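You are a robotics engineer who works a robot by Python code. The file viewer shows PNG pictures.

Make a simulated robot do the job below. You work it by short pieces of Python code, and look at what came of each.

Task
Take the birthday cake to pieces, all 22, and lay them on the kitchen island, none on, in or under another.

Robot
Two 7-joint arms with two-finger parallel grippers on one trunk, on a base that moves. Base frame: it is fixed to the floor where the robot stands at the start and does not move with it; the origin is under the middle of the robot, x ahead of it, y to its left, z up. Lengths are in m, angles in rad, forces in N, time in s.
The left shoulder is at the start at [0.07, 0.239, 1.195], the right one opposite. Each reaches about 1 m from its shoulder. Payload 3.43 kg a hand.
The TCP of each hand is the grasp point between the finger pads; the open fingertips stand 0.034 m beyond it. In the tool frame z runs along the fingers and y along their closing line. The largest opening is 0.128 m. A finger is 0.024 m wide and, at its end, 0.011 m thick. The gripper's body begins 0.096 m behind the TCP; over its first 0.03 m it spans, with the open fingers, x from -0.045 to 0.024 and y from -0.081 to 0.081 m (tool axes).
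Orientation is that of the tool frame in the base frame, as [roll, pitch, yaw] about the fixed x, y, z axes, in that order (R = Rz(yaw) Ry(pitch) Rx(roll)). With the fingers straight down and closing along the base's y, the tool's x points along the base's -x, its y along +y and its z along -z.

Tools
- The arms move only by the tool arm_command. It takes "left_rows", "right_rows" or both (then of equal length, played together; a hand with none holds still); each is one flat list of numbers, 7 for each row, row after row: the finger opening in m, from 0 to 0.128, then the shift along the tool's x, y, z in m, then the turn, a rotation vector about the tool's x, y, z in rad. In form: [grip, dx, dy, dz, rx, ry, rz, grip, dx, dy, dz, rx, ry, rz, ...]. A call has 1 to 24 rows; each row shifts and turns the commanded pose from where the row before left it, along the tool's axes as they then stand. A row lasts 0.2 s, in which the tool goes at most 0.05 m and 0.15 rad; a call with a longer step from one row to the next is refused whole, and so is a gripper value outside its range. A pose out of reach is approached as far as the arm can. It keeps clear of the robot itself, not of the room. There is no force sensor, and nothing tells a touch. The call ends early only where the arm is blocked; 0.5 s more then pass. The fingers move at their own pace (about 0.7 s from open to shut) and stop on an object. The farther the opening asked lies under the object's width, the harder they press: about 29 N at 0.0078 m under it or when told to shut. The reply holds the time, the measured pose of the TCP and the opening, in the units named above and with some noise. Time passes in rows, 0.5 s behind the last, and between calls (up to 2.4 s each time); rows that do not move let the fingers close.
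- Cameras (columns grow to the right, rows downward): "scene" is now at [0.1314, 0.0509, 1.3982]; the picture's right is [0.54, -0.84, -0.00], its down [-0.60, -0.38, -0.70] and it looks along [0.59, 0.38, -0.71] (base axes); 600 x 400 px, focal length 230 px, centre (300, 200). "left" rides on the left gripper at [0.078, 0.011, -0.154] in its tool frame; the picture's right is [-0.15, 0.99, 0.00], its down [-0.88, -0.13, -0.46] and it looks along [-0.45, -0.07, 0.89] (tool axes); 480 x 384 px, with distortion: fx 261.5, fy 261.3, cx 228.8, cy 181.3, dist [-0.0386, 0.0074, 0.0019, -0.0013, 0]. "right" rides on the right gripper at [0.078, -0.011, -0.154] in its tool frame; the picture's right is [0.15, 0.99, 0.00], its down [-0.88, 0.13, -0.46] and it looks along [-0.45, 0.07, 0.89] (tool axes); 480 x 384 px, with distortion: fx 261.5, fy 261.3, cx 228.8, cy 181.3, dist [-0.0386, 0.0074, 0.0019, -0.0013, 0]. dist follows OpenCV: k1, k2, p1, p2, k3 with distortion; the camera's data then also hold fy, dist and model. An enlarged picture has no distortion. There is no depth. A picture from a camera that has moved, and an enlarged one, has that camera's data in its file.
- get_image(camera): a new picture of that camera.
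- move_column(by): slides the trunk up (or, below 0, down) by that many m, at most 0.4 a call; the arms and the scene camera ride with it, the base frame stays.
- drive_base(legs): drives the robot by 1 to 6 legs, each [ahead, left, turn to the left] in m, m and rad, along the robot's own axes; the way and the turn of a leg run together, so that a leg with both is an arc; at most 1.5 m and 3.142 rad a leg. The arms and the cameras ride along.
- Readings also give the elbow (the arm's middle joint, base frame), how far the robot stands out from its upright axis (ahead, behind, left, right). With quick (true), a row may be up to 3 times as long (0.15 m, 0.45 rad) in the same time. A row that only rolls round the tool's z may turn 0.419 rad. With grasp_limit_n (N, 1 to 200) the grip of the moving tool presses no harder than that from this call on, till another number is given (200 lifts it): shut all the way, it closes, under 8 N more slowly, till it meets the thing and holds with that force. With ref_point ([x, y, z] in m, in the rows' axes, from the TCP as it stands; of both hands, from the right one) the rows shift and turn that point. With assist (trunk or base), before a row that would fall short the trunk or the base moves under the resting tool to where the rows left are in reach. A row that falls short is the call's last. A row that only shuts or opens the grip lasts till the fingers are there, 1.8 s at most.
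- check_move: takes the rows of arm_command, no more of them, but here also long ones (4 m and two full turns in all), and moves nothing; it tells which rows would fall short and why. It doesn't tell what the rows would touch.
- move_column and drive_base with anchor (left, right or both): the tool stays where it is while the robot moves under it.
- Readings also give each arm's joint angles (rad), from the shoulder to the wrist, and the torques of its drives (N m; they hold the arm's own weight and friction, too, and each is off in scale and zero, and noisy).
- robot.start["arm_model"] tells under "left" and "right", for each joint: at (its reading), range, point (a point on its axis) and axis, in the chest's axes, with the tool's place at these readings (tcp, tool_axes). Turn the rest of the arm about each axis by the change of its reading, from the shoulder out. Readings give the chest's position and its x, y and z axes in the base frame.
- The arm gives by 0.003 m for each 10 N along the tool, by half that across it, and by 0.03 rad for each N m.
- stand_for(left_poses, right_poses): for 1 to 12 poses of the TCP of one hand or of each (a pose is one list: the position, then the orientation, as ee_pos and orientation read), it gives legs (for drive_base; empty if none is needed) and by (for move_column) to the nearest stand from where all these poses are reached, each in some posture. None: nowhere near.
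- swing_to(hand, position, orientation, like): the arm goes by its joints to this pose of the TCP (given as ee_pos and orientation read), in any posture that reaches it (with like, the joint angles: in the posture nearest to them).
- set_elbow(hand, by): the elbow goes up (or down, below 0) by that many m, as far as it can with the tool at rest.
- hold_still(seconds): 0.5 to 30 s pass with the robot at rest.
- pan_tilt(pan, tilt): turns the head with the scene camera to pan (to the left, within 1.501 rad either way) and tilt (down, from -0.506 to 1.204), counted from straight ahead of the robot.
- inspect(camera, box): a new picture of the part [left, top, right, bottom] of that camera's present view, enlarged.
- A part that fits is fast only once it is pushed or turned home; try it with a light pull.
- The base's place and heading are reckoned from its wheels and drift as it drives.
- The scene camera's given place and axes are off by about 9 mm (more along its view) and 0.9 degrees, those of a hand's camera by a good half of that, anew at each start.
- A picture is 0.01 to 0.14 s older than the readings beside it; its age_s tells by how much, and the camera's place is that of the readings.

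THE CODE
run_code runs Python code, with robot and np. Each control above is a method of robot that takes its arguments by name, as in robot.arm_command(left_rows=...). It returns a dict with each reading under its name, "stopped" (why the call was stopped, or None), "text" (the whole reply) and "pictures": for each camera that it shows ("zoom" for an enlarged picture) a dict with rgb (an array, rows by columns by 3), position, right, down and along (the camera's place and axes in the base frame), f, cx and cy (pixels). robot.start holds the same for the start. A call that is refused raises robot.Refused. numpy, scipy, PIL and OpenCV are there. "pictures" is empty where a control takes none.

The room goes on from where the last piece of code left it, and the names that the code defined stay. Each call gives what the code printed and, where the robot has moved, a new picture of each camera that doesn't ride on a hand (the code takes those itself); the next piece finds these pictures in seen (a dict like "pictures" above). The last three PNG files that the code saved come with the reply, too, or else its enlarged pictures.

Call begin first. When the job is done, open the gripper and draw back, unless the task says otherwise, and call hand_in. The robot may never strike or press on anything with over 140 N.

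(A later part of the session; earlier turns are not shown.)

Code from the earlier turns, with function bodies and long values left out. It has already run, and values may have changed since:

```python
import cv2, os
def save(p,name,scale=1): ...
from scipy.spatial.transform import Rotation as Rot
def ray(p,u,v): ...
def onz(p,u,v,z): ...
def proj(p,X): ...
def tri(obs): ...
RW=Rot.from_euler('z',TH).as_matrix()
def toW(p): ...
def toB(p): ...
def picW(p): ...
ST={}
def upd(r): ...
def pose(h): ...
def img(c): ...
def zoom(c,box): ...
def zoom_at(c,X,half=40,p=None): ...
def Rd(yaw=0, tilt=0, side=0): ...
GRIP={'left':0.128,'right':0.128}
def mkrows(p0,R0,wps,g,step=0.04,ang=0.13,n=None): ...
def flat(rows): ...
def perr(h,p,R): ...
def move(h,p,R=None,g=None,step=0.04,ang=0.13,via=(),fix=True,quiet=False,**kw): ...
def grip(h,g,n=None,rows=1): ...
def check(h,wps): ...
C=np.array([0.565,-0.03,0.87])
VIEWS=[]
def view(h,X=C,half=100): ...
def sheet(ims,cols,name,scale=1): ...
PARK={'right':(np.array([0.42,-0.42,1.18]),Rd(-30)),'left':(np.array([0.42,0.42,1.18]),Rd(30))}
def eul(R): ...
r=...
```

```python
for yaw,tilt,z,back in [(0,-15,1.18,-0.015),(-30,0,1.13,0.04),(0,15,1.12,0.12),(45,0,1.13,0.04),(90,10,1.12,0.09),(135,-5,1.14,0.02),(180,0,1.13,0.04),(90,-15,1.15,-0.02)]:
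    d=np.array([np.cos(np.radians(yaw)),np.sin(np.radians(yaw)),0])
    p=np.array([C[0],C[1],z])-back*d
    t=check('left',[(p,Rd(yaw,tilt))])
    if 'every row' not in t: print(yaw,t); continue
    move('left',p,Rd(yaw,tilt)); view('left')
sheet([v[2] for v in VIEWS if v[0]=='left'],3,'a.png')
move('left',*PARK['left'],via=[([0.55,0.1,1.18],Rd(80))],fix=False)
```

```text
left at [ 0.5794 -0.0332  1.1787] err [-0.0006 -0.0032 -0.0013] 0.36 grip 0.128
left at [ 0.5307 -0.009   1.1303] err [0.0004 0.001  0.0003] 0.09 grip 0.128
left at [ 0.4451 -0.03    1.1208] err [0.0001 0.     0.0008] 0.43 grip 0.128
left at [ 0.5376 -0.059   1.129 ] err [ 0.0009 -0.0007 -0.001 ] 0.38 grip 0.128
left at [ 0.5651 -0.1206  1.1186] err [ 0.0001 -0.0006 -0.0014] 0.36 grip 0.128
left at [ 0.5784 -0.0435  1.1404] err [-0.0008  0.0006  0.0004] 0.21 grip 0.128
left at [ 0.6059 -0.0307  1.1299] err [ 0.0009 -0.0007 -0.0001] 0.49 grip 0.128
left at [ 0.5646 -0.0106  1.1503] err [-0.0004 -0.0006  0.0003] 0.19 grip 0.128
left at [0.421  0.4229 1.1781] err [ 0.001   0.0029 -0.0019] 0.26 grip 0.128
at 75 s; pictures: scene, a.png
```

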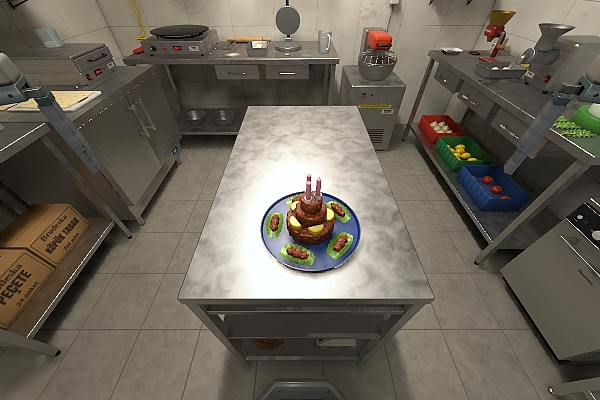

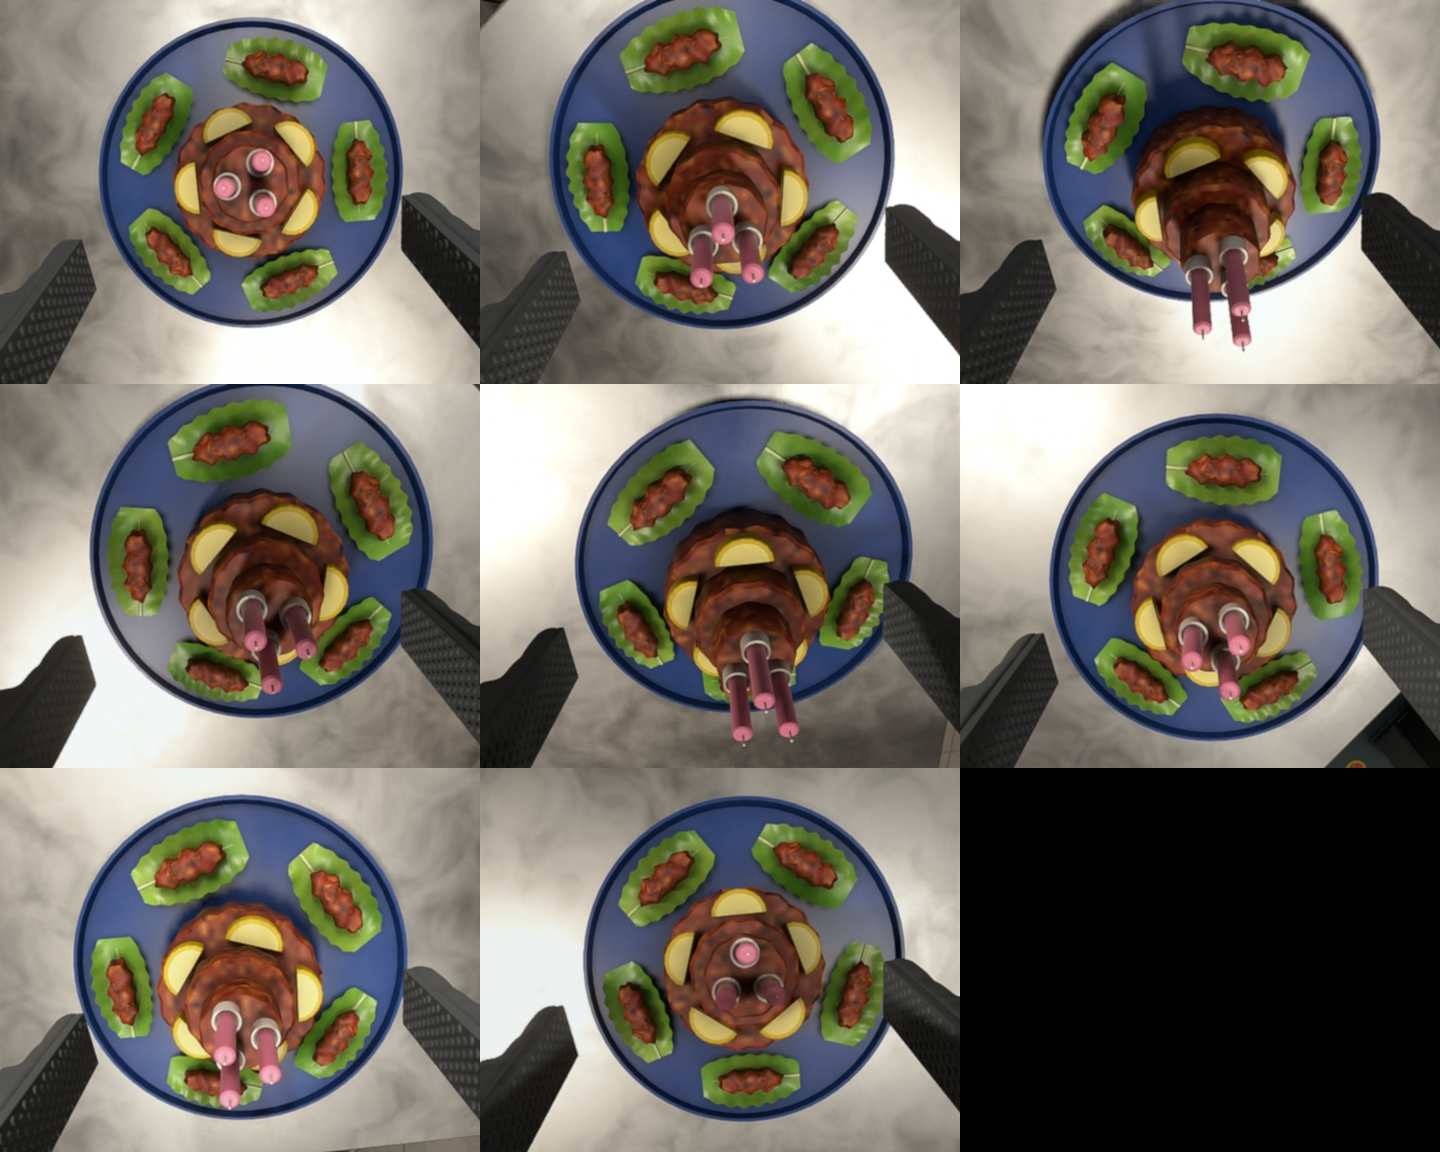

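```python
from scipy.optimize import least_squares
sift=cv2.SIFT_create(contrastThreshold=0.015)
def feats(z):
    g=cv2.resize(z['rgb'],None,fx=2,fy=2,interpolation=cv2.INTER_CUBIC)
    g=np.clip(g.astype(float)@[0.6,0.5,0.0],0,255).astype(np.uint8)
    k,d=sift.detectAndCompute(g,None)
    return (np.array([x.pt for x in k])+0.5)/2-0.5,d
F=[feats(v[2]) for v in VIEWS]
def camtool(v):
    h,(p,R),z=v
    Rc=np.stack([z['right'],z['down'],z['along']],1)
    return z['position'],Rc
def dirs(z,pts):
    d=np.stack([(pts[:,0]+0.5-z['cx'])/z['f'],(pts[:,1]+0.5-z['cy'])/z['f'],np.ones(len(pts))],1)
    return d/np.linalg.norm(d,axis=1,keepdims=True)
def raydist(o1,d1,o2,d2):
    n=np.cross(d1,d2); nn=np.linalg.norm(n,axis=1); b=o2-o1
    t1=np.einsum('ij,ij->i',np.cross(b,d2),n)/nn**2
    return np.einsum('ij,ij->i',np.broadcast_to(b,n.shape),n)/nn, o1+d1*t1[:,None]
bf=cv2.BFMatcher(); M=[]
for i in range(len(VIEWS)):
  for j in range(i+1,len(VIEWS)):
    m=bf.knnMatch(F[i][1],F[j][1],k=2); m=[a for a,b in m if a.distance<0.8*b.distance]
    if not m: continue
    d1=dirs(VIEWS[i][2],F[i][0][[a.queryIdx for a in m]]); d2=dirs(VIEWS[j][2],F[j][0][[a.trainIdx for a in m]])
    o1,R1=camtool(VIEWS[i]);o2,R2=camtool(VIEWS[j])
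    if np.linalg.norm(o1-o2)<0.05: continue
    e,X=raydist(o1,d1@R1.T,o2,d2@R2.T)
    ok=(abs(e)<0.015)&(X[:,2]>0.8)&(X[:,2]<1.06)&(np.linalg.norm(X[:,:2]-C[:2],axis=1)<0.14)
    if ok.sum()>3: M.append((i,j,d1[ok],d2[ok]))
print(len(M),sum(len(m[2]) for m in M))
def corr(v,x):
    h,(p,R),z=v; o,Rc=camtool(v); k=0 if h=='left' else 6
    return o+R@x[k:k+3], R@Rot.from_rotvec(x[k+3:k+6]).as_matrix()@R.T@Rc
def res(x,ret=False):
    cs=[corr(v,x) for v in VIEWS]; out=[];XS=[]
    for i,j,d1,d2 in M:
        e,X=raydist(cs[i][0],d1@cs[i][1].T,cs[j][0],d2@cs[j][1].T); out.append(e*1000);XS.append(X)
    if ret: return np.concatenate(out),np.concatenate(XS)
    return np.concatenate(out+[x/np.array(([0.004]*3+[0.007]*3)*2)*0.7])
s=least_squares(res,np.zeros(12),loss='soft_l1',f_scale=1.0,x_scale=0.005)
s=least_squares(res,s.x,loss='cauchy',f_scale=0.8,x_scale=0.005)
CAL=s.x; print(CAL.reshape(2,6)); print(np.median(abs(res(np.zeros(12),True)[0])),np.median(abs(res(CAL,True)[0])))
print(np.sqrt(np.diag(np.linalg.inv(s.jac.T@s.jac))).reshape(2,6))
```

```text
110 5337
[[-0.0036 -0.0018  0.0064 -0.0004  0.0096  0.0311]
 [ 0.0029  0.0046 -0.0005  0.0011  0.0026  0.0338]]
3.5496265111835728 0.745116270146128
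[[0.0008 0.0004 0.0018 0.0009 0.0014 0.0025]
 [0.0008 0.0004 0.0018 0.0009 0.0013 0.0025]]
at 75 s; pictures: none, as the robot has not moved
```

```python
rng=np.random.default_rng(0)
e,_=res(CAL,True); k=0; M2=[]
for i,j,d1,d2 in M:
    ee=e[k:k+len(d1)];k+=len(d1); ok=np.where(abs(ee-np.median(ee))<2.0)[0]
    ok=rng.permutation(ok)[:40]
    if len(ok)>3:M2.append((i,j,d1[ok],d2[ok]))
NV=len(VIEWS)
def cams2(x):
    cs=[]
    for n,v in enumerate(VIEWS):
        o,Rc=corr(v,x); w=x[12+6*n:18+6*n]; Q=Rot.from_rotvec(w[3:]).as_matrix(); p=v[1][0]
        cs.append((p+Q@(o-p)+w[:3],Q@Rc))
    return cs
def res2(x,ret=False):
    cs=cams2(x); out=[]
    for i,j,d1,d2 in M2:
        e,X=raydist(cs[i][0],d1@cs[i][1].T,cs[j][0],d2@cs[j][1].T)
        dd=(np.linalg.norm(X-cs[i][0],axis=1)+np.linalg.norm(X-cs[j][0],axis=1))/2
        e=e/dd*0.45/0.0004
        out.append(np.sign(e)*np.sqrt(np.log1p(e*e))*0.7)
    if ret: return np.concatenate(out)
    return np.concatenate(out+[x[:12]/np.array(([0.003]*3+[0.006]*3)*2),x[12:]/np.array(([0.0005]*3+[0.0015]*3)*NV)])
s2=least_squares(res2,np.r_[CAL*np.array([1,1,1,1,1,0]*2),np.zeros(6*NV)],x_scale=0.002,max_nfev=30)
print(s2.x[:12].reshape(2,6),np.median(abs(res2(s2.x,True))))
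print(np.sqrt(np.diag(np.linalg.inv(s2.jac.T@s2.jac)))[:12].reshape(2,6))
print(s2.x[12:].reshape(-1,6))
def applycal(h,z,cal,ps=None):
    p,R=ps or pose(h); o,Rc=corr((h,(p,R),z),cal); q=dict(z); q['position']=o; q['right'],q['down'],q['along']=Rc.T; return q
ims=[]
for h in ['left','right']:
    v=[v for v in VIEWS if v[0]==h][0]; p,R=v[1]; a=cv2.resize(v[2]['rgb'],None,fx=2,fy=2,interpolation=cv2.INTER_CUBIC)
    a=np.clip(255*(a/255.)**0.6,0,255).astype(np.uint8)
    for cal,col in [(np.zeros(12),(255,0,0)),(s2.x[:12],(0,255,0)),(CAL,(0,0,255))]:
        q=applycal(h,v[2],cal,v[1])
        for sy in(-1,1):
            uv=proj(q,[p+R@np.array([sx*0.012,sy*0.064,zz]) for sx,zz in [(-1,0),(-1,0.034),(1,0.034),(1,0)]])*2
            cv2.polylines(a,[np.round(uv).astype(np.int32)],False,col,1)
    ims.append(a[300:])
sheet(ims,1,'a.png',1.5)
```

```text
[[-0.0019 -0.0046  0.0043  0.0022  0.0078 -0.0001]
 [ 0.0029 -0.0002 -0.0032 -0.0005  0.0038  0.0017]] 0.374786830409632
[[0.0007 0.0004 0.0018 0.0007 0.001  0.0022]
 [0.0007 0.0004 0.0018 0.0007 0.001  0.0022]]
[[ 0.0001 -0.0006  0.0003 -0.0015  0.0001  0.0002]
 [ 0.0008  0.0001  0.0006  0.0005 -0.0009  0.0008]
 [-0.0002  0.0004 -0.0001  0.0006 -0.0004  0.0008]
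 [ 0.0008  0.0003 -0.0003  0.001  -0.002  -0.0003]
 [ 0.0001 -0.0002 -0.0002  0.0003  0.0003 -0.0004]
 [ 0.0003  0.0002  0.0005  0.0005 -0.0004 -0.0007]
 [ 0.0005 -0.     -0.0005  0.0001 -0.0012  0.0006]
 [-0.0004  0.0003 -0.0002  0.0002  0.0008 -0.0004]
 [-0.0003  0.     -0.0001 -0.0003  0.0008  0.001 ]
 [-0.0004 -0.     -0.0008  0.0006  0.0006 -0.0006]
 [-0.0001 -0.0006  0.0003 -0.0015 -0.     -0.0007]
 [-0.0006  0.0006  0.0004  0.0006  0.0014  0.0014]
 [ 0.     -0.0003  0.0003  0.0002  0.0001 -0.0009]
 [-0.0003 -0.0001  0.0006 -0.0009  0.      0.0001]
 [-0.0006 -0.     -0.0005 -0.0004  0.0012 -0.0004]
 [ 0.0004  0.0001 -0.0004  0.0007 -0.0006 -0.    ]]
at 75 s; pictures: a.png
```

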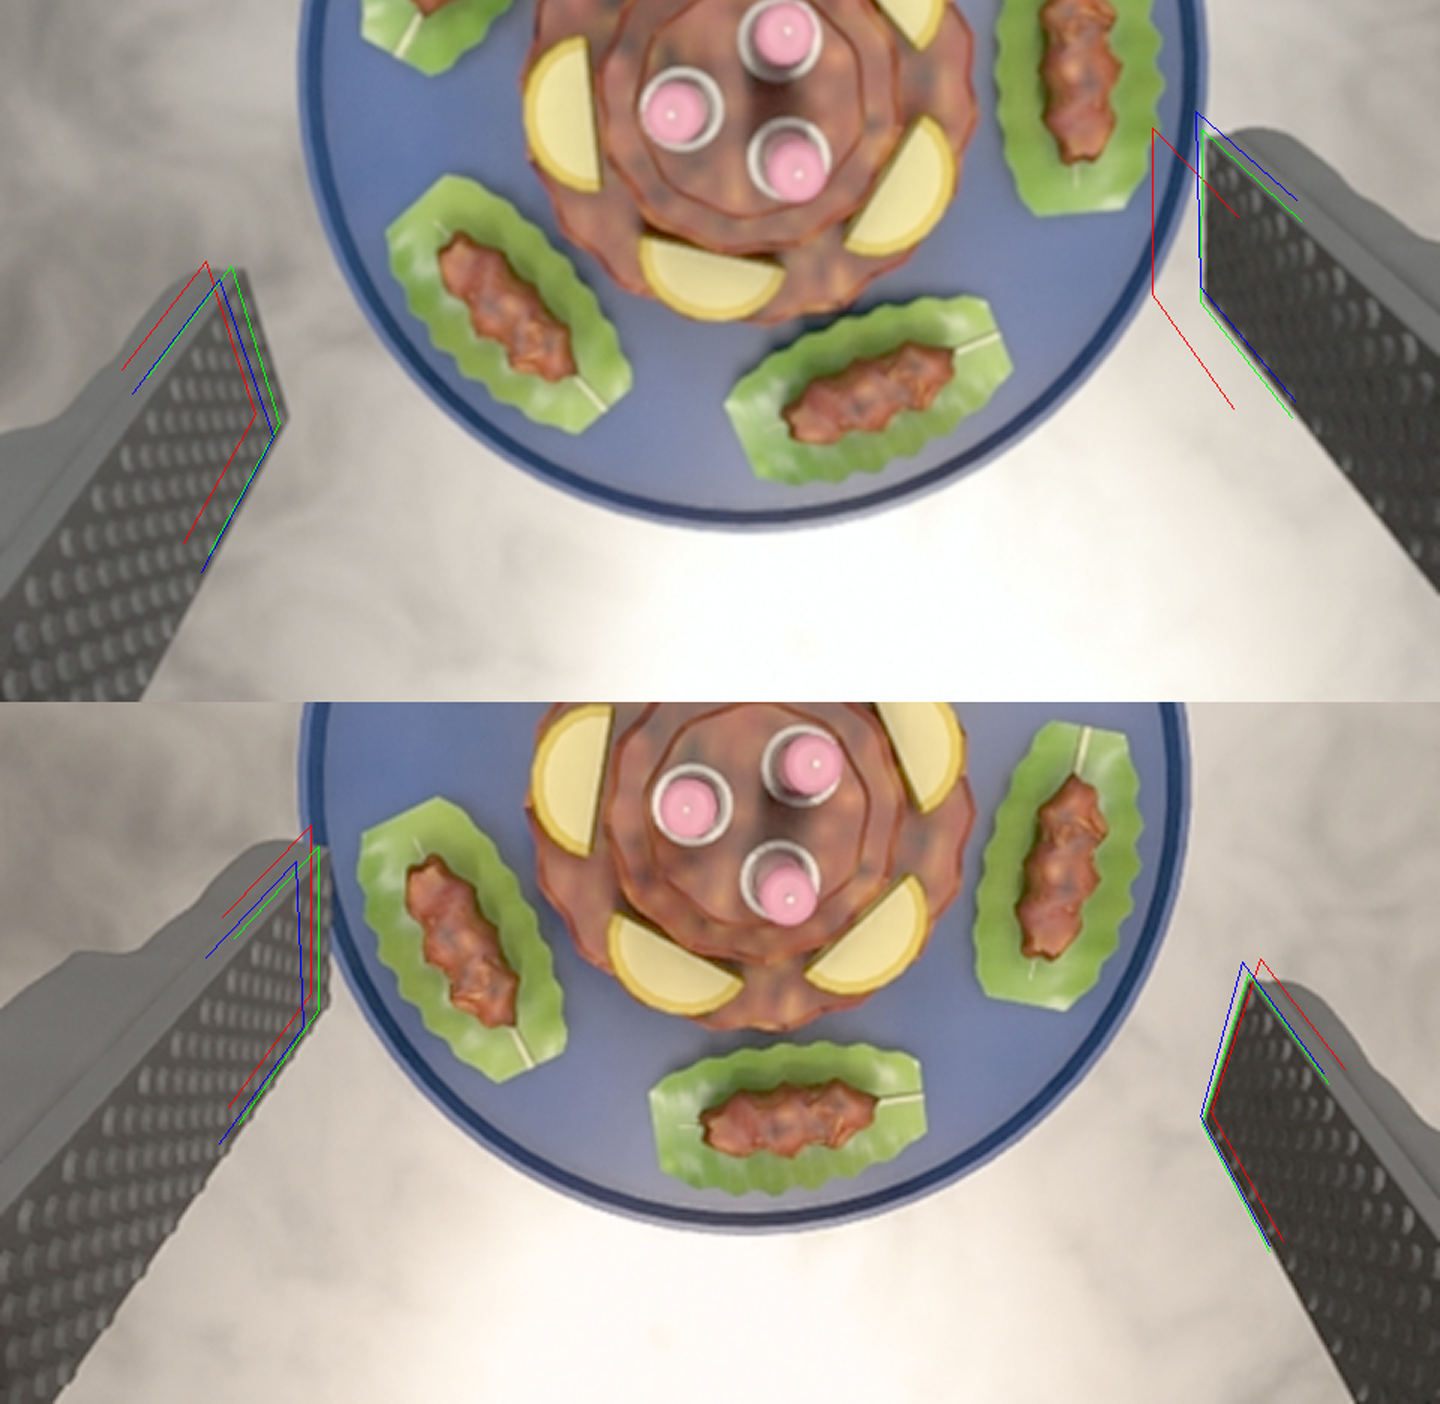

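```python
CAL=s2.x[:12].copy()
cs=cams2(s2.x); CV=[]
for v,(o,Rc) in zip(VIEWS,cs):
    q=dict(v[2]); q['position']=o; q['right'],q['down'],q['along']=Rc.T; CV.append(q)
def himg(h): return applycal(h,img(h),CAL)
def hzoom(h,X,half=60):
    p=himg(h); u,v=proj(p,X)[0]; H,W=384,480; hw=half*W/H
    u=np.clip(u,hw,W-hw); v=np.clip(v,half,H-half)
    return applycal(h,zoom(h,[round(u-hw),round(v-half),round(u+hw),round(v+half)]),CAL)
def ortho(p,c,z,size=0.32,res=0.0004):
    n=int(round(size/res)); t=(np.arange(n)+0.5-n/2)*res
    X,Y=np.meshgrid(c[0]-t,c[1]-t,indexing='ij')   # up=+x, left=+y
    uv=proj(p,np.stack([X.ravel(),Y.ravel(),np.full(n*n,z)],1))-0.5
    return cv2.remap(p['rgb'],uv[:,0].reshape(n,n).astype(np.float32),uv[:,1].reshape(n,n).astype(np.float32),cv2.INTER_CUBIC)
def o2w(c,size,res,u,v): return np.array([c[0]+size/2-(v+0.5)*res,c[1]+size/2-(u+0.5)*res])
def grid(a,c,size,res,st=0.02):
    a=a.copy()
    for x in np.arange(np.ceil((c[0]-size/2)/st)*st,c[0]+size/2,st):
        v=int(round((c[0]+size/2-x)/res-0.5)); cv2.line(a,(0,v),(12,v),(255,0,0),1); cv2.putText(a,'%.2f'%x,(14,v+4),0,0.4,(255,0,0),1)
        for y in np.arange(np.ceil((c[1]-size/2)/st)*st,c[1]+size/2,st):
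            u=int(round((c[1]+size/2-y)/res-0.5)); cv2.drawMarker(a,(u,v),(0,255,255),cv2.MARKER_CROSS,5,1)
    for y in np.arange(np.ceil((c[1]-size/2)/st)*st,c[1]+size/2,st):
        u=int(round((c[1]+size/2-y)/res-0.5)); cv2.putText(a,'%.2f'%y,(u-16,12),0,0.4,(255,0,0),1)
    return a
pts=[]
for i,j,d1,d2 in M:
    if np.linalg.norm(cs[i][0]-cs[j][0])<0.1: continue
    e,X=raydist(cs[i][0],d1@cs[i][1].T,cs[j][0],d2@cs[j][1].T); pts.append(X[abs(e)<0.0005])
pts=np.concatenate(pts)
import matplotlib; matplotlib.use('Agg'); import matplotlib.pyplot as plt
fig,ax=plt.subplots(1,2,figsize=(16,8)); ax[0].scatter(-pts[:,1],pts[:,0],c=pts[:,2],s=5,cmap='jet'); ax[0].axis('equal')
ax[1].scatter(np.linalg.norm(pts[:,:2]-C[:2],axis=1),pts[:,2],s=4); ax[1].grid(); ax[1].set_yticks(np.arange(0.82,1.06,0.01)); plt.tight_layout(); plt.savefig('a.png',dpi=90)
save(grid(ortho(CV[0],C,0.85,0.32,0.0003),C,0.32,0.0003),'b.png')
```

```text
Traceback (most recent call last):
  File "code14", line 31, in <module>
    import matplotlib; matplotlib.use('Agg'); import matplotlib.pyplot as plt
    ^^^^^^^^^^^^^^^^^
ModuleNotFoundError: No module named 'matplotlib'
at 75 s; pictures: none, as the robot has not moved
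```

```python
a=np.full((1000,800,3),255,np.uint8)
for z in np.arange(0.82,1.06,0.01):
    v=int((1.06-z)*4000); cv2.line(a,(0,v),(800,v),(200,200,200),1); cv2.putText(a,'%.2f'%z,(750,v),0,0.5,(0,0,0),1)
for rr in np.arange(0,0.16,0.01):
    u=int(rr*5000); cv2.line(a,(u,0),(u,1000),(220,220,220),1); cv2.putText(a,'%.2f'%rr,(u,990),0,0.4,(0,0,0),1)
for X in pts: cv2.circle(a,(int(np.linalg.norm(X[:2]-C[:2])*5000),int((1.06-X[2])*4000)),1,(200,0,0),-1)
save(a,'a.png')
save(grid(ortho(CV[0],C,0.85,0.32,0.0003),C,0.32,0.0003),'b.png')
```

```text
at 75 s; pictures: a.png, b.png
```

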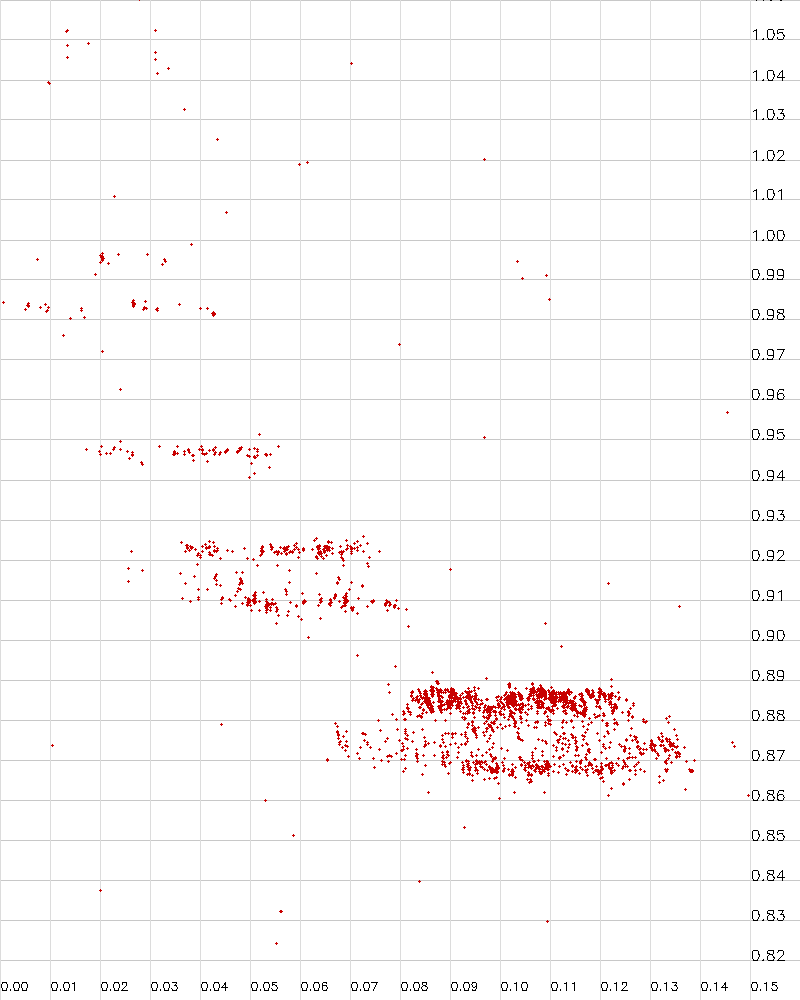

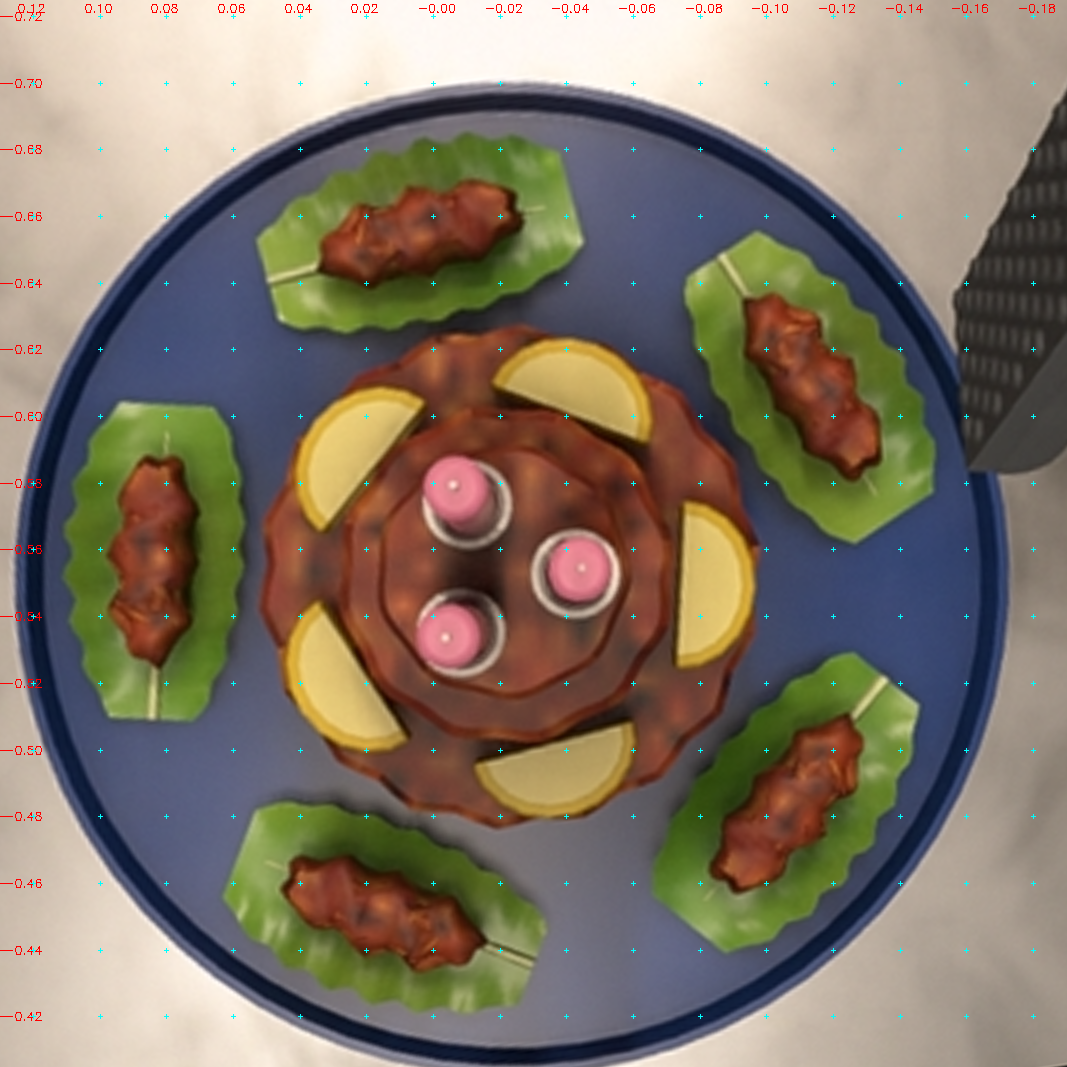

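```python
C=np.array([0.553,-0.022,0.9])
tops=[0,7,8,15]
def mo(z,size,res,c=C,idx=tops): return grid(np.median(np.stack([ortho(CV[i],c,z,size,res) for i in idx]),0).astype(np.uint8),c,size,res,0.01 if size<0.1 else 0.02)
sheet([mo(z,0.09,0.0002) for z in (0.947,0.983,0.995,1.045)],2,'a.png')
sheet([mo(z,0.15,0.0002) for z in (0.909,0.922)],2,'b.png')
save(mo(0.876,0.3,0.0003),'c.png')
```

```text
at 75 s; pictures: a.png, b.png, c.png
```

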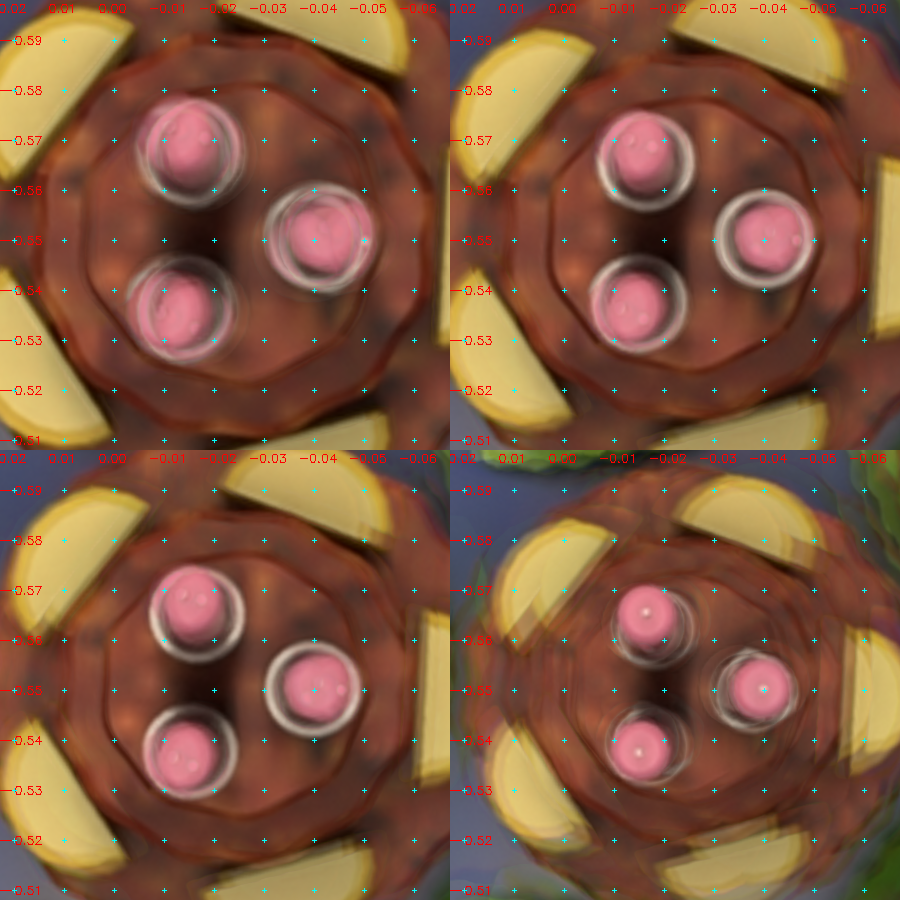

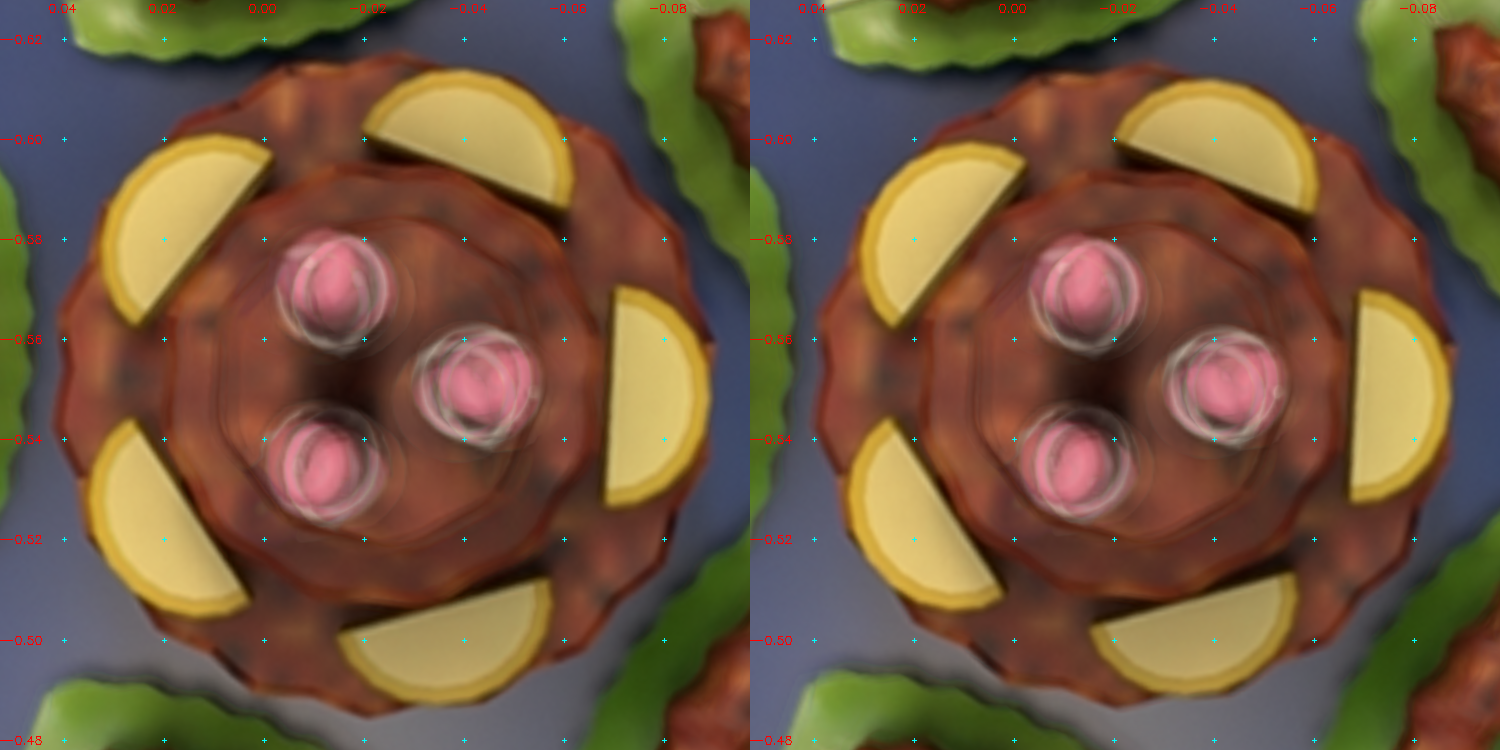

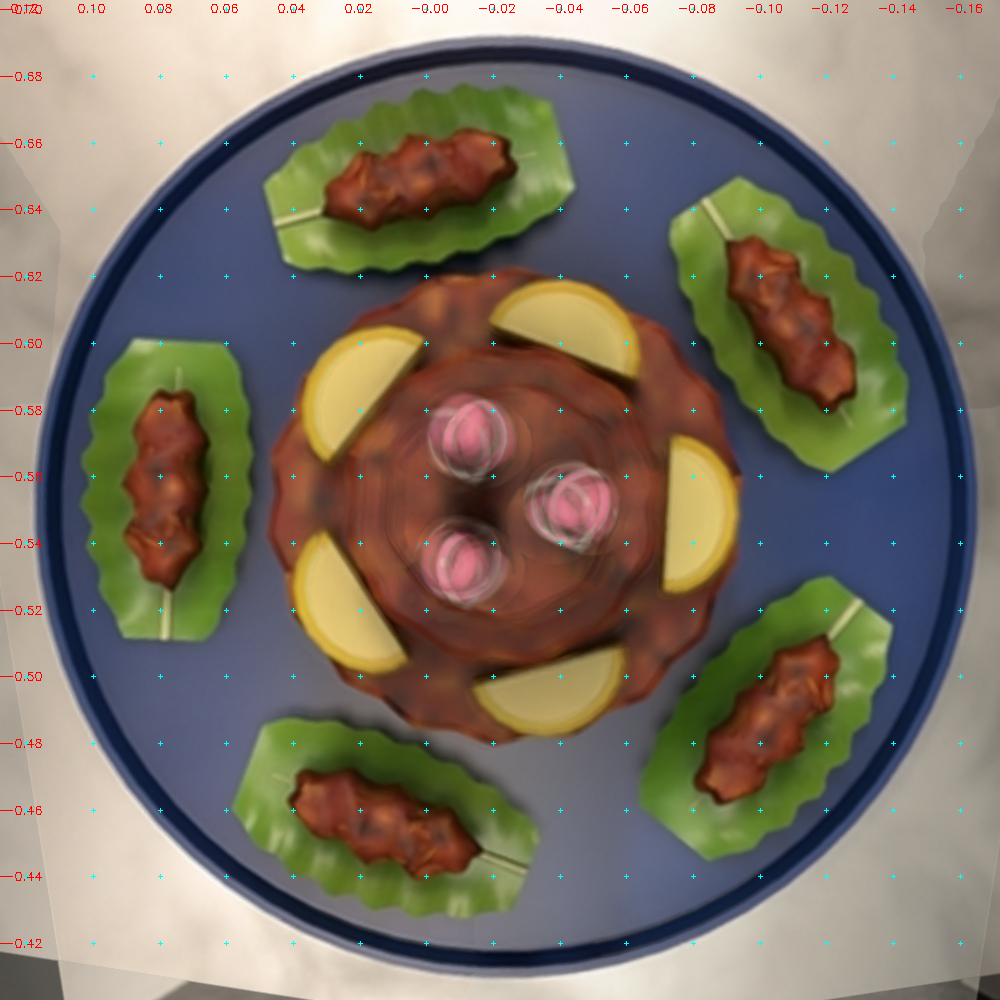

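```python
move('left',[0.40,0.27,1.15],Rd(0,-5)); move('right',[0.40,-0.30,1.15],Rd(0,-5))
upd(robot.hold_still(seconds=0.5))
TL=himg('left');TR=himg('right')
sheet([TL,TR],2,'a.png',1.6)
for z in [0.85,0.86]:
    cc=[0.45,-0.02]
    sheet([grid(ortho(T,cc,z,0.72,0.001),cc,0.72,0.001,0.04) for T in (TL,TR)],2,'b%d.png'%(z*100))
```

```text
left at [0.3986 0.2701 1.149 ] err [-0.0014  0.0001 -0.001 ] 0.28 grip 0.128
right at [ 0.3983 -0.3004  1.152 ] err [-0.0017 -0.0004  0.002 ] 0.37 grip 0.1281
at 81 s; pictures: scene, a.png, b85.png, b86.png
```

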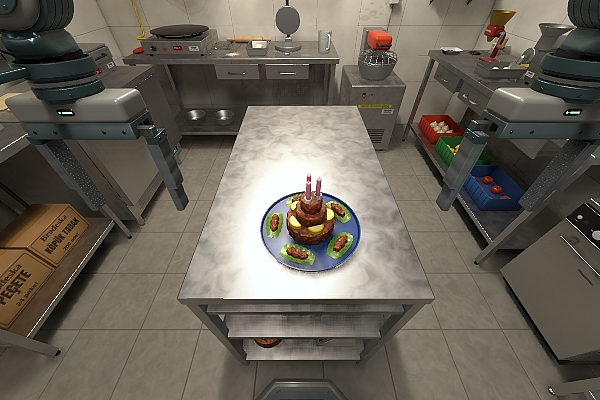

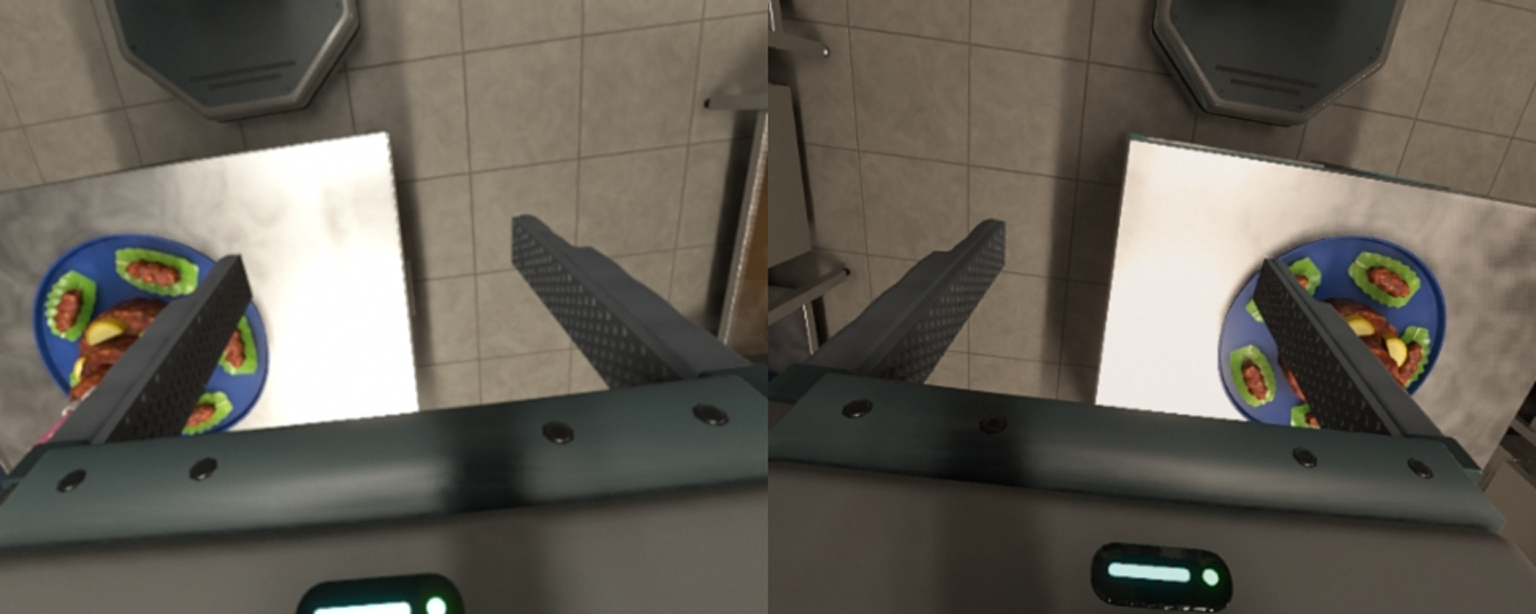

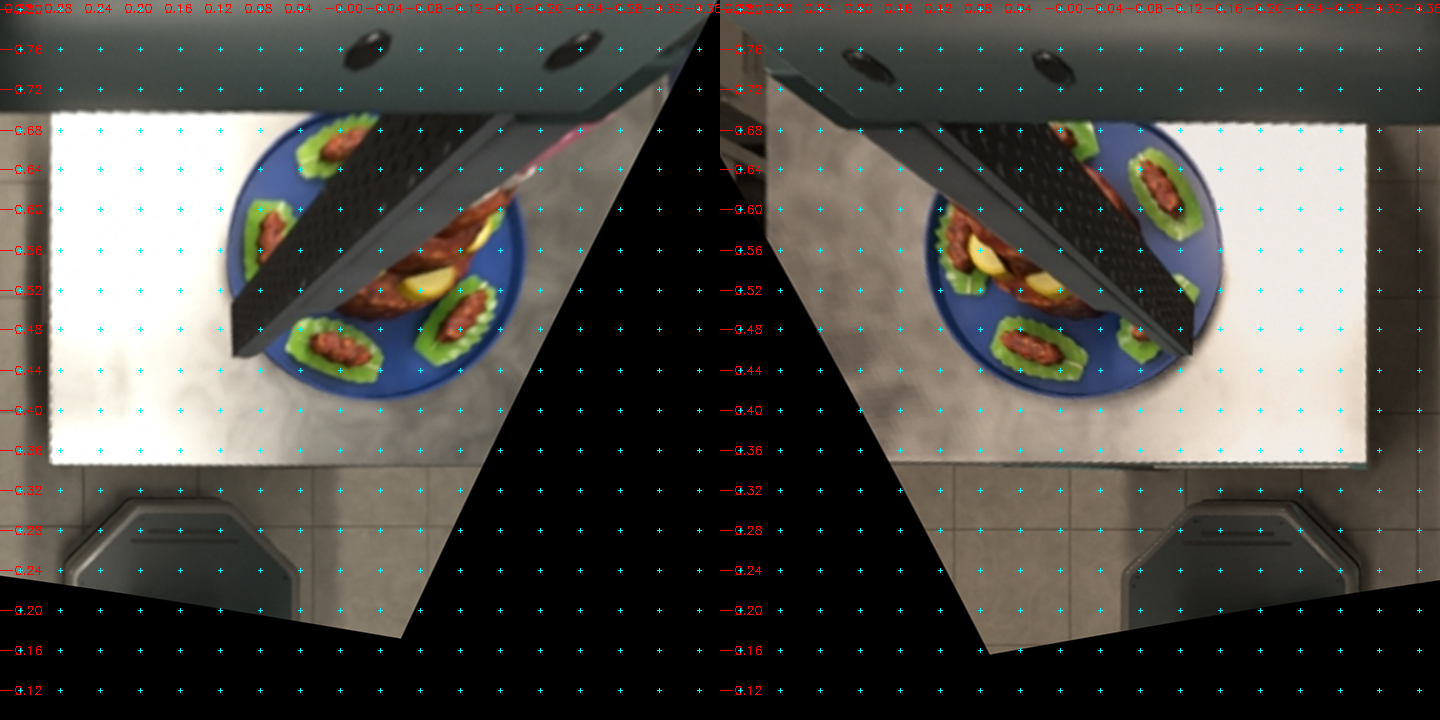

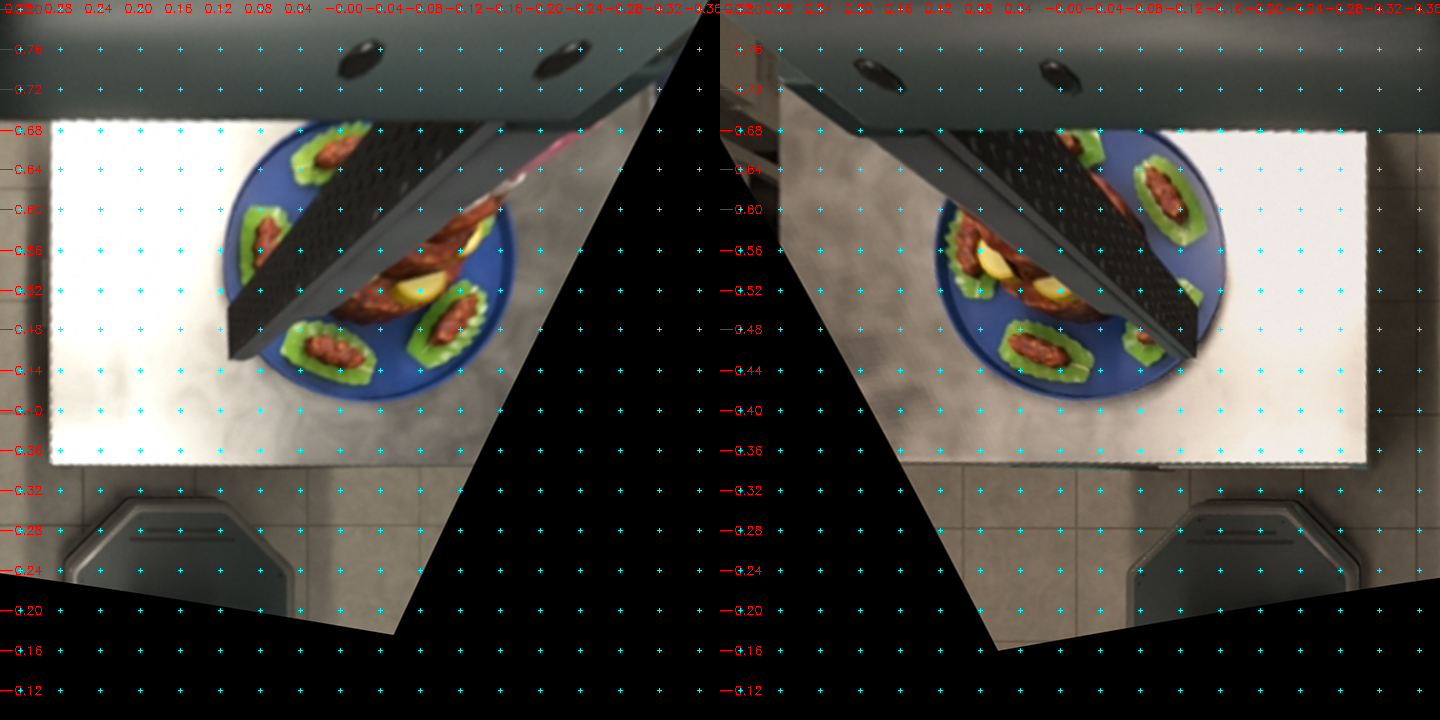

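```python
def probe(h,xy,z0,zmin,st=0.001,R=None):
    R=Rd(0) if R is None else R
    move(h,[*xy,z0+0.034+0.03],R,g=0.02); move(h,[*xy,z0+0.034],R,step=0.015)
    upd(robot.hold_still(seconds=0.5))
    zs=pose(h)[0][2]; zc=zs; 
    while zc-0.034>zmin:
        zc-=st; upd(robot.arm_command(**{h+'_rows':[GRIP[h],0,0,st,0,0,0]}))
        z=pose(h)[0][2]; print(round(zc-0.034,4),round(z-0.034,4),round((z-zc)*1000,1),ST[h+'_joint torques'][:4])
        if z-zc>0.0022: break
    move(h,[*xy,z0+0.034+0.03],R,fix=False)
probe('right',[0.48,-0.24],0.869,0.848)
```

```text
right at [ 0.4789 -0.2409  0.9316] err [-0.0011 -0.0009 -0.0014] 0.29 grip 0.0202
right at [ 0.4807 -0.2391  0.9036] err [0.0007 0.0009 0.0006] 0.3 grip 0.0202
0.8687 0.8691 0.4 [16.26, -0.27, 7.61, -0.86]
0.8677 0.8692 1.5 [16.45, -0.01, 7.5, -0.56]
0.8667 0.8685 1.8 [16.54, -0.22, 7.47, -0.8]
0.8657 0.8673 1.6 [16.52, 0.18, 7.59, -0.48]
0.8647 0.8648 0.1 [16.39, -0.44, 7.65, -0.55]
0.8637 0.8632 -0.5 [16.31, 0.58, 7.62, 0.06]
0.8627 0.863 0.3 [16.5, 0.52, 7.36, -0.34]
0.8617 0.8609 -0.8 [16.89, 0.54, 8.31, -0.07]
0.8607 0.8614 0.7 [16.22, -0.06, 7.68, -0.59]
0.8597 0.8609 1.2 [16.99, 0.08, 7.98, -0.42]
0.8587 0.8609 2.2 [15.6, 0.57, 7.15, 0.1]
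right at [ 0.4811 -0.24    0.9315] err [ 0.0011 -0.     -0.0015] 0.39 grip 0.0207
at 93 s; pictures: scene
```

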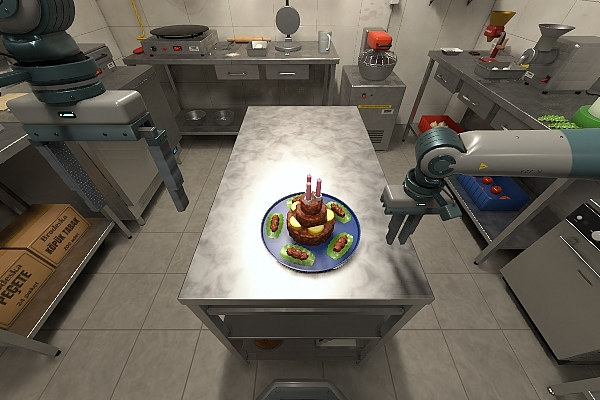

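```python
def probe(h,xy,z0,zmin,st=0.0015,R=None,thr=0.0035):
    R=Rd(0) if R is None else R
    move(h,[*xy,z0+0.034+0.03],R,g=0.02); move(h,[*xy,z0+0.034],R,step=0.015)
    upd(robot.hold_still(seconds=0.5))
    zs=pose(h)[0][2]; zc=zs; 
    while zc-0.034>zmin:
        zc-=st; upd(robot.arm_command(**{h+'_rows':[GRIP[h],0,0,st,0,0,0]}))
        z=pose(h)[0][2]; print(round(zc-0.034,4),round(z-0.034,4),round((z-zc)*1000,1),ST[h+'_joint torques'][:4])
        if z-zc>thr: break
    move(h,[*xy,z0+0.034+0.03],R,fix=False)
move('right',[0.42,-0.33,1.1],Rd(0),fix=False)
probe('left',[0.48,0.21],0.867,0.848)
move('left',*PARK['left'],via=[([0.48,0.23,1.1],Rd(0))],fix=False)
```

```text
right at [ 0.42   -0.3317  1.1029] err [ 0.     -0.0017  0.0029] 0.51 grip 0.0207
left at [0.4799 0.2082 0.9298] err [-0.0001 -0.0018 -0.0012] 0.19 grip 0.0204
left at [0.4812 0.2102 0.8987] err [ 0.0012  0.0002 -0.0023] 0.14 grip 0.0204
0.8631 0.8651 2.0 [21.27, -1.37, 6.8, -1.91]
0.8616 0.8634 1.8 [21.72, -1.05, 6.45, -1.37]
0.8601 0.8618 1.7 [21.99, -0.17, 7.39, -1.44]
0.8586 0.86 1.4 [21.77, -0.57, 7.12, -1.63]
0.8571 0.8599 2.8 [19.27, -0.59, 6.27, -0.79]
0.8556 0.8599 4.3 [18.82, -0.8, 5.55, -1.85]
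left at [0.4804 0.2089 0.9254] err [ 0.0004 -0.0011 -0.0056] 0.22 grip 0.0204
left at [0.4159 0.4186 1.1813] err [-0.0041 -0.0014  0.0013] 0.26 grip 0.0204
at 107 s; pictures: scene
```

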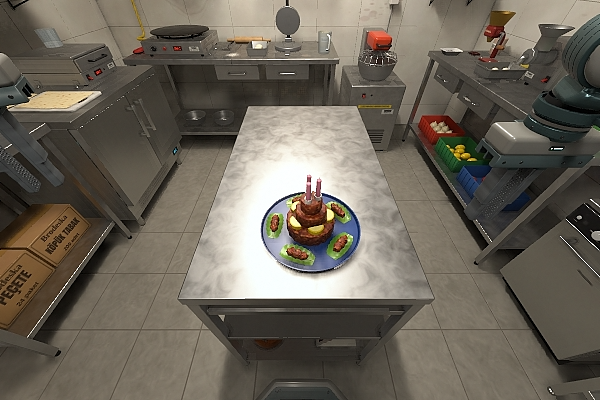

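```python
ZT=0.860
upd(robot.hold_still(seconds=0.5))
CMD={h:pose(h) for h in('left','right')}
def blend(h,a):
    p,R=CMD[h]; q,Q=pose(h)
    CMD[h]=(p+a*(q-p), R@Rot.from_rotvec(a*Rot.from_matrix(R.T@Q).as_rotvec()).as_matrix())
def send(h,wps,step=0.04,ang=0.13,**kw):
    rows=mkrows(*CMD[h],wps,GRIP[h],step,ang)
    for i in range(0,len(rows),24):
        r=upd(robot.arm_command(**{h+'_rows':flat(rows[i:i+24])},**kw))
        if r['stopped']:
            CMD[h]=pose(h); print('STOPPED',r['stopped'],pose(h)[0]); raise RuntimeError(r['text'])
    CMD[h]=(np.array(wps[-1][0],float),wps[-1][1].copy()); return r
def move(h,p,R=None,g=None,step=0.04,ang=0.13,via=(),fix=False,quiet=False,free=True,**kw):
    if g is not None: GRIP[h]=g
    R=CMD[h][1] if R is None else R; p=np.array(p,float)
    r=send(h,list(via)+[(p,R)],step,ang,**kw)
    e,a=perr(h,p,R)
    if np.linalg.norm(e)>0.015 or a>4:
        CMD[h]=pose(h); raise RuntimeError('off target '+r['text'])
    if fix:
        for k in range(2):
            upd(robot.arm_command(**{h+'_rows':[GRIP[h],0,0,0,0,0,0]})); e,a=perr(h,p,R)
            if np.linalg.norm(e)<0.0012 and a<0.6: break
            blend(h,0.7); r=send(h,[(p,R)])
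        e,a=perr(h,p,R)
    elif free: blend(h,0.25)
    if not quiet: print(h,'at',pose(h)[0],'err',e,round(a,2),'grip',ST[h+'_grip_width'])
    return r
def check(h,wps):
    rows=mkrows(*CMD[h],wps,GRIP[h],n=1)
    return robot.check_move(**{h+'_rows':flat(rows)})['text']
def tcp(tip,R,off=0.034): return np.array(tip,float)-off*R[:,2]
CAND={'B':((0.5378,-0.0150),-55),'A':((0.5653,-0.0163),-90),'C':((0.5505,-0.0398),-70)}
for k,(xy,yaw) in CAND.items():
    R=Rd(yaw,90); g=tcp([*xy,1.022],R,0.0295)
    print(k,check('left',[([0.55,0.2,1.15],Rd(-20,45)),(g+[0,0,0.08],R),(g,R),(g+[0,0,0.08],R),([0.65,0.2,1.1],Rd(0,30)),([0.75,0.2,1.0],Rd(90)),([0.75,0.2,0.896],Rd(90))]))
```

```text
B left hand would fall short: row 2, 3 (row 2: joint 4 at its end (1 is at the shoulder); short by 0.133 m and 0.646 rad; another posture of the arm reaches the last pose; with assist the robot looks for a place from which the rows are in reach)
A every row is in reach
C every row is in reach
at 107 s; pictures: scene
```

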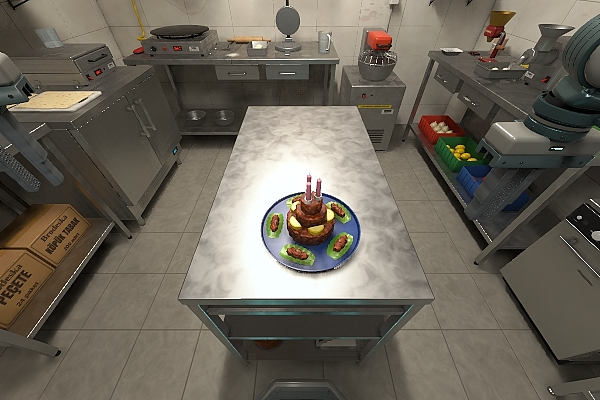

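```python
for k,yaw in [('B',-55),('B',-60),('A',-130),('A',-140)]:
    xy=CAND[k][0]
    R=Rd(yaw,90); g=tcp([*xy,1.022],R,0.0295)
    print(k,yaw,check('left',[([0.58,0.15,1.15],Rd(-30,30)),([0.58,0.05,1.13],Rd(-80,80)),(g+[0,0,0.08],R),(g,R),(g+[0,0,0.08],R),([0.65,0.15,1.1],Rd(-30,30)),([0.75,0.2,1.0],Rd(90)),([0.75,0.2,0.896],Rd(90))]))
```

```text
B -55 left hand would fall short: row 2, 3 (row 2: joint 7 at its end (1 is at the shoulder); short by 0.034 m and 0.384 rad; another posture of the arm reaches the last pose; with assist the robot looks for a place from which the rows are in reach)
B -60 left hand would fall short: row 2, 3 (row 2: joint 7 at its end (1 is at the shoulder); short by 0.034 m and 0.384 rad; another posture of the arm reaches the last pose; with assist the robot looks for a place from which the rows are in reach)
A -130 left hand would fall short: row 2, 3, 4, 5, 6 (row 2: joint 7 at its end (1 is at the shoulder); short by 0.034 m and 0.384 rad; another posture of the arm reaches the last pose; with assist the robot looks for a place from which the rows are in reach)
A -140 left hand would fall short: row 2, 3, 4, 5, 6 (row 2: joint 7 at its end (1 is at the shoulder); short by 0.034 m and 0.384 rad; another posture of the arm reaches the last pose; with assist the robot looks for a place from which the rows are in reach)
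at 107 s; pictures: scene
```

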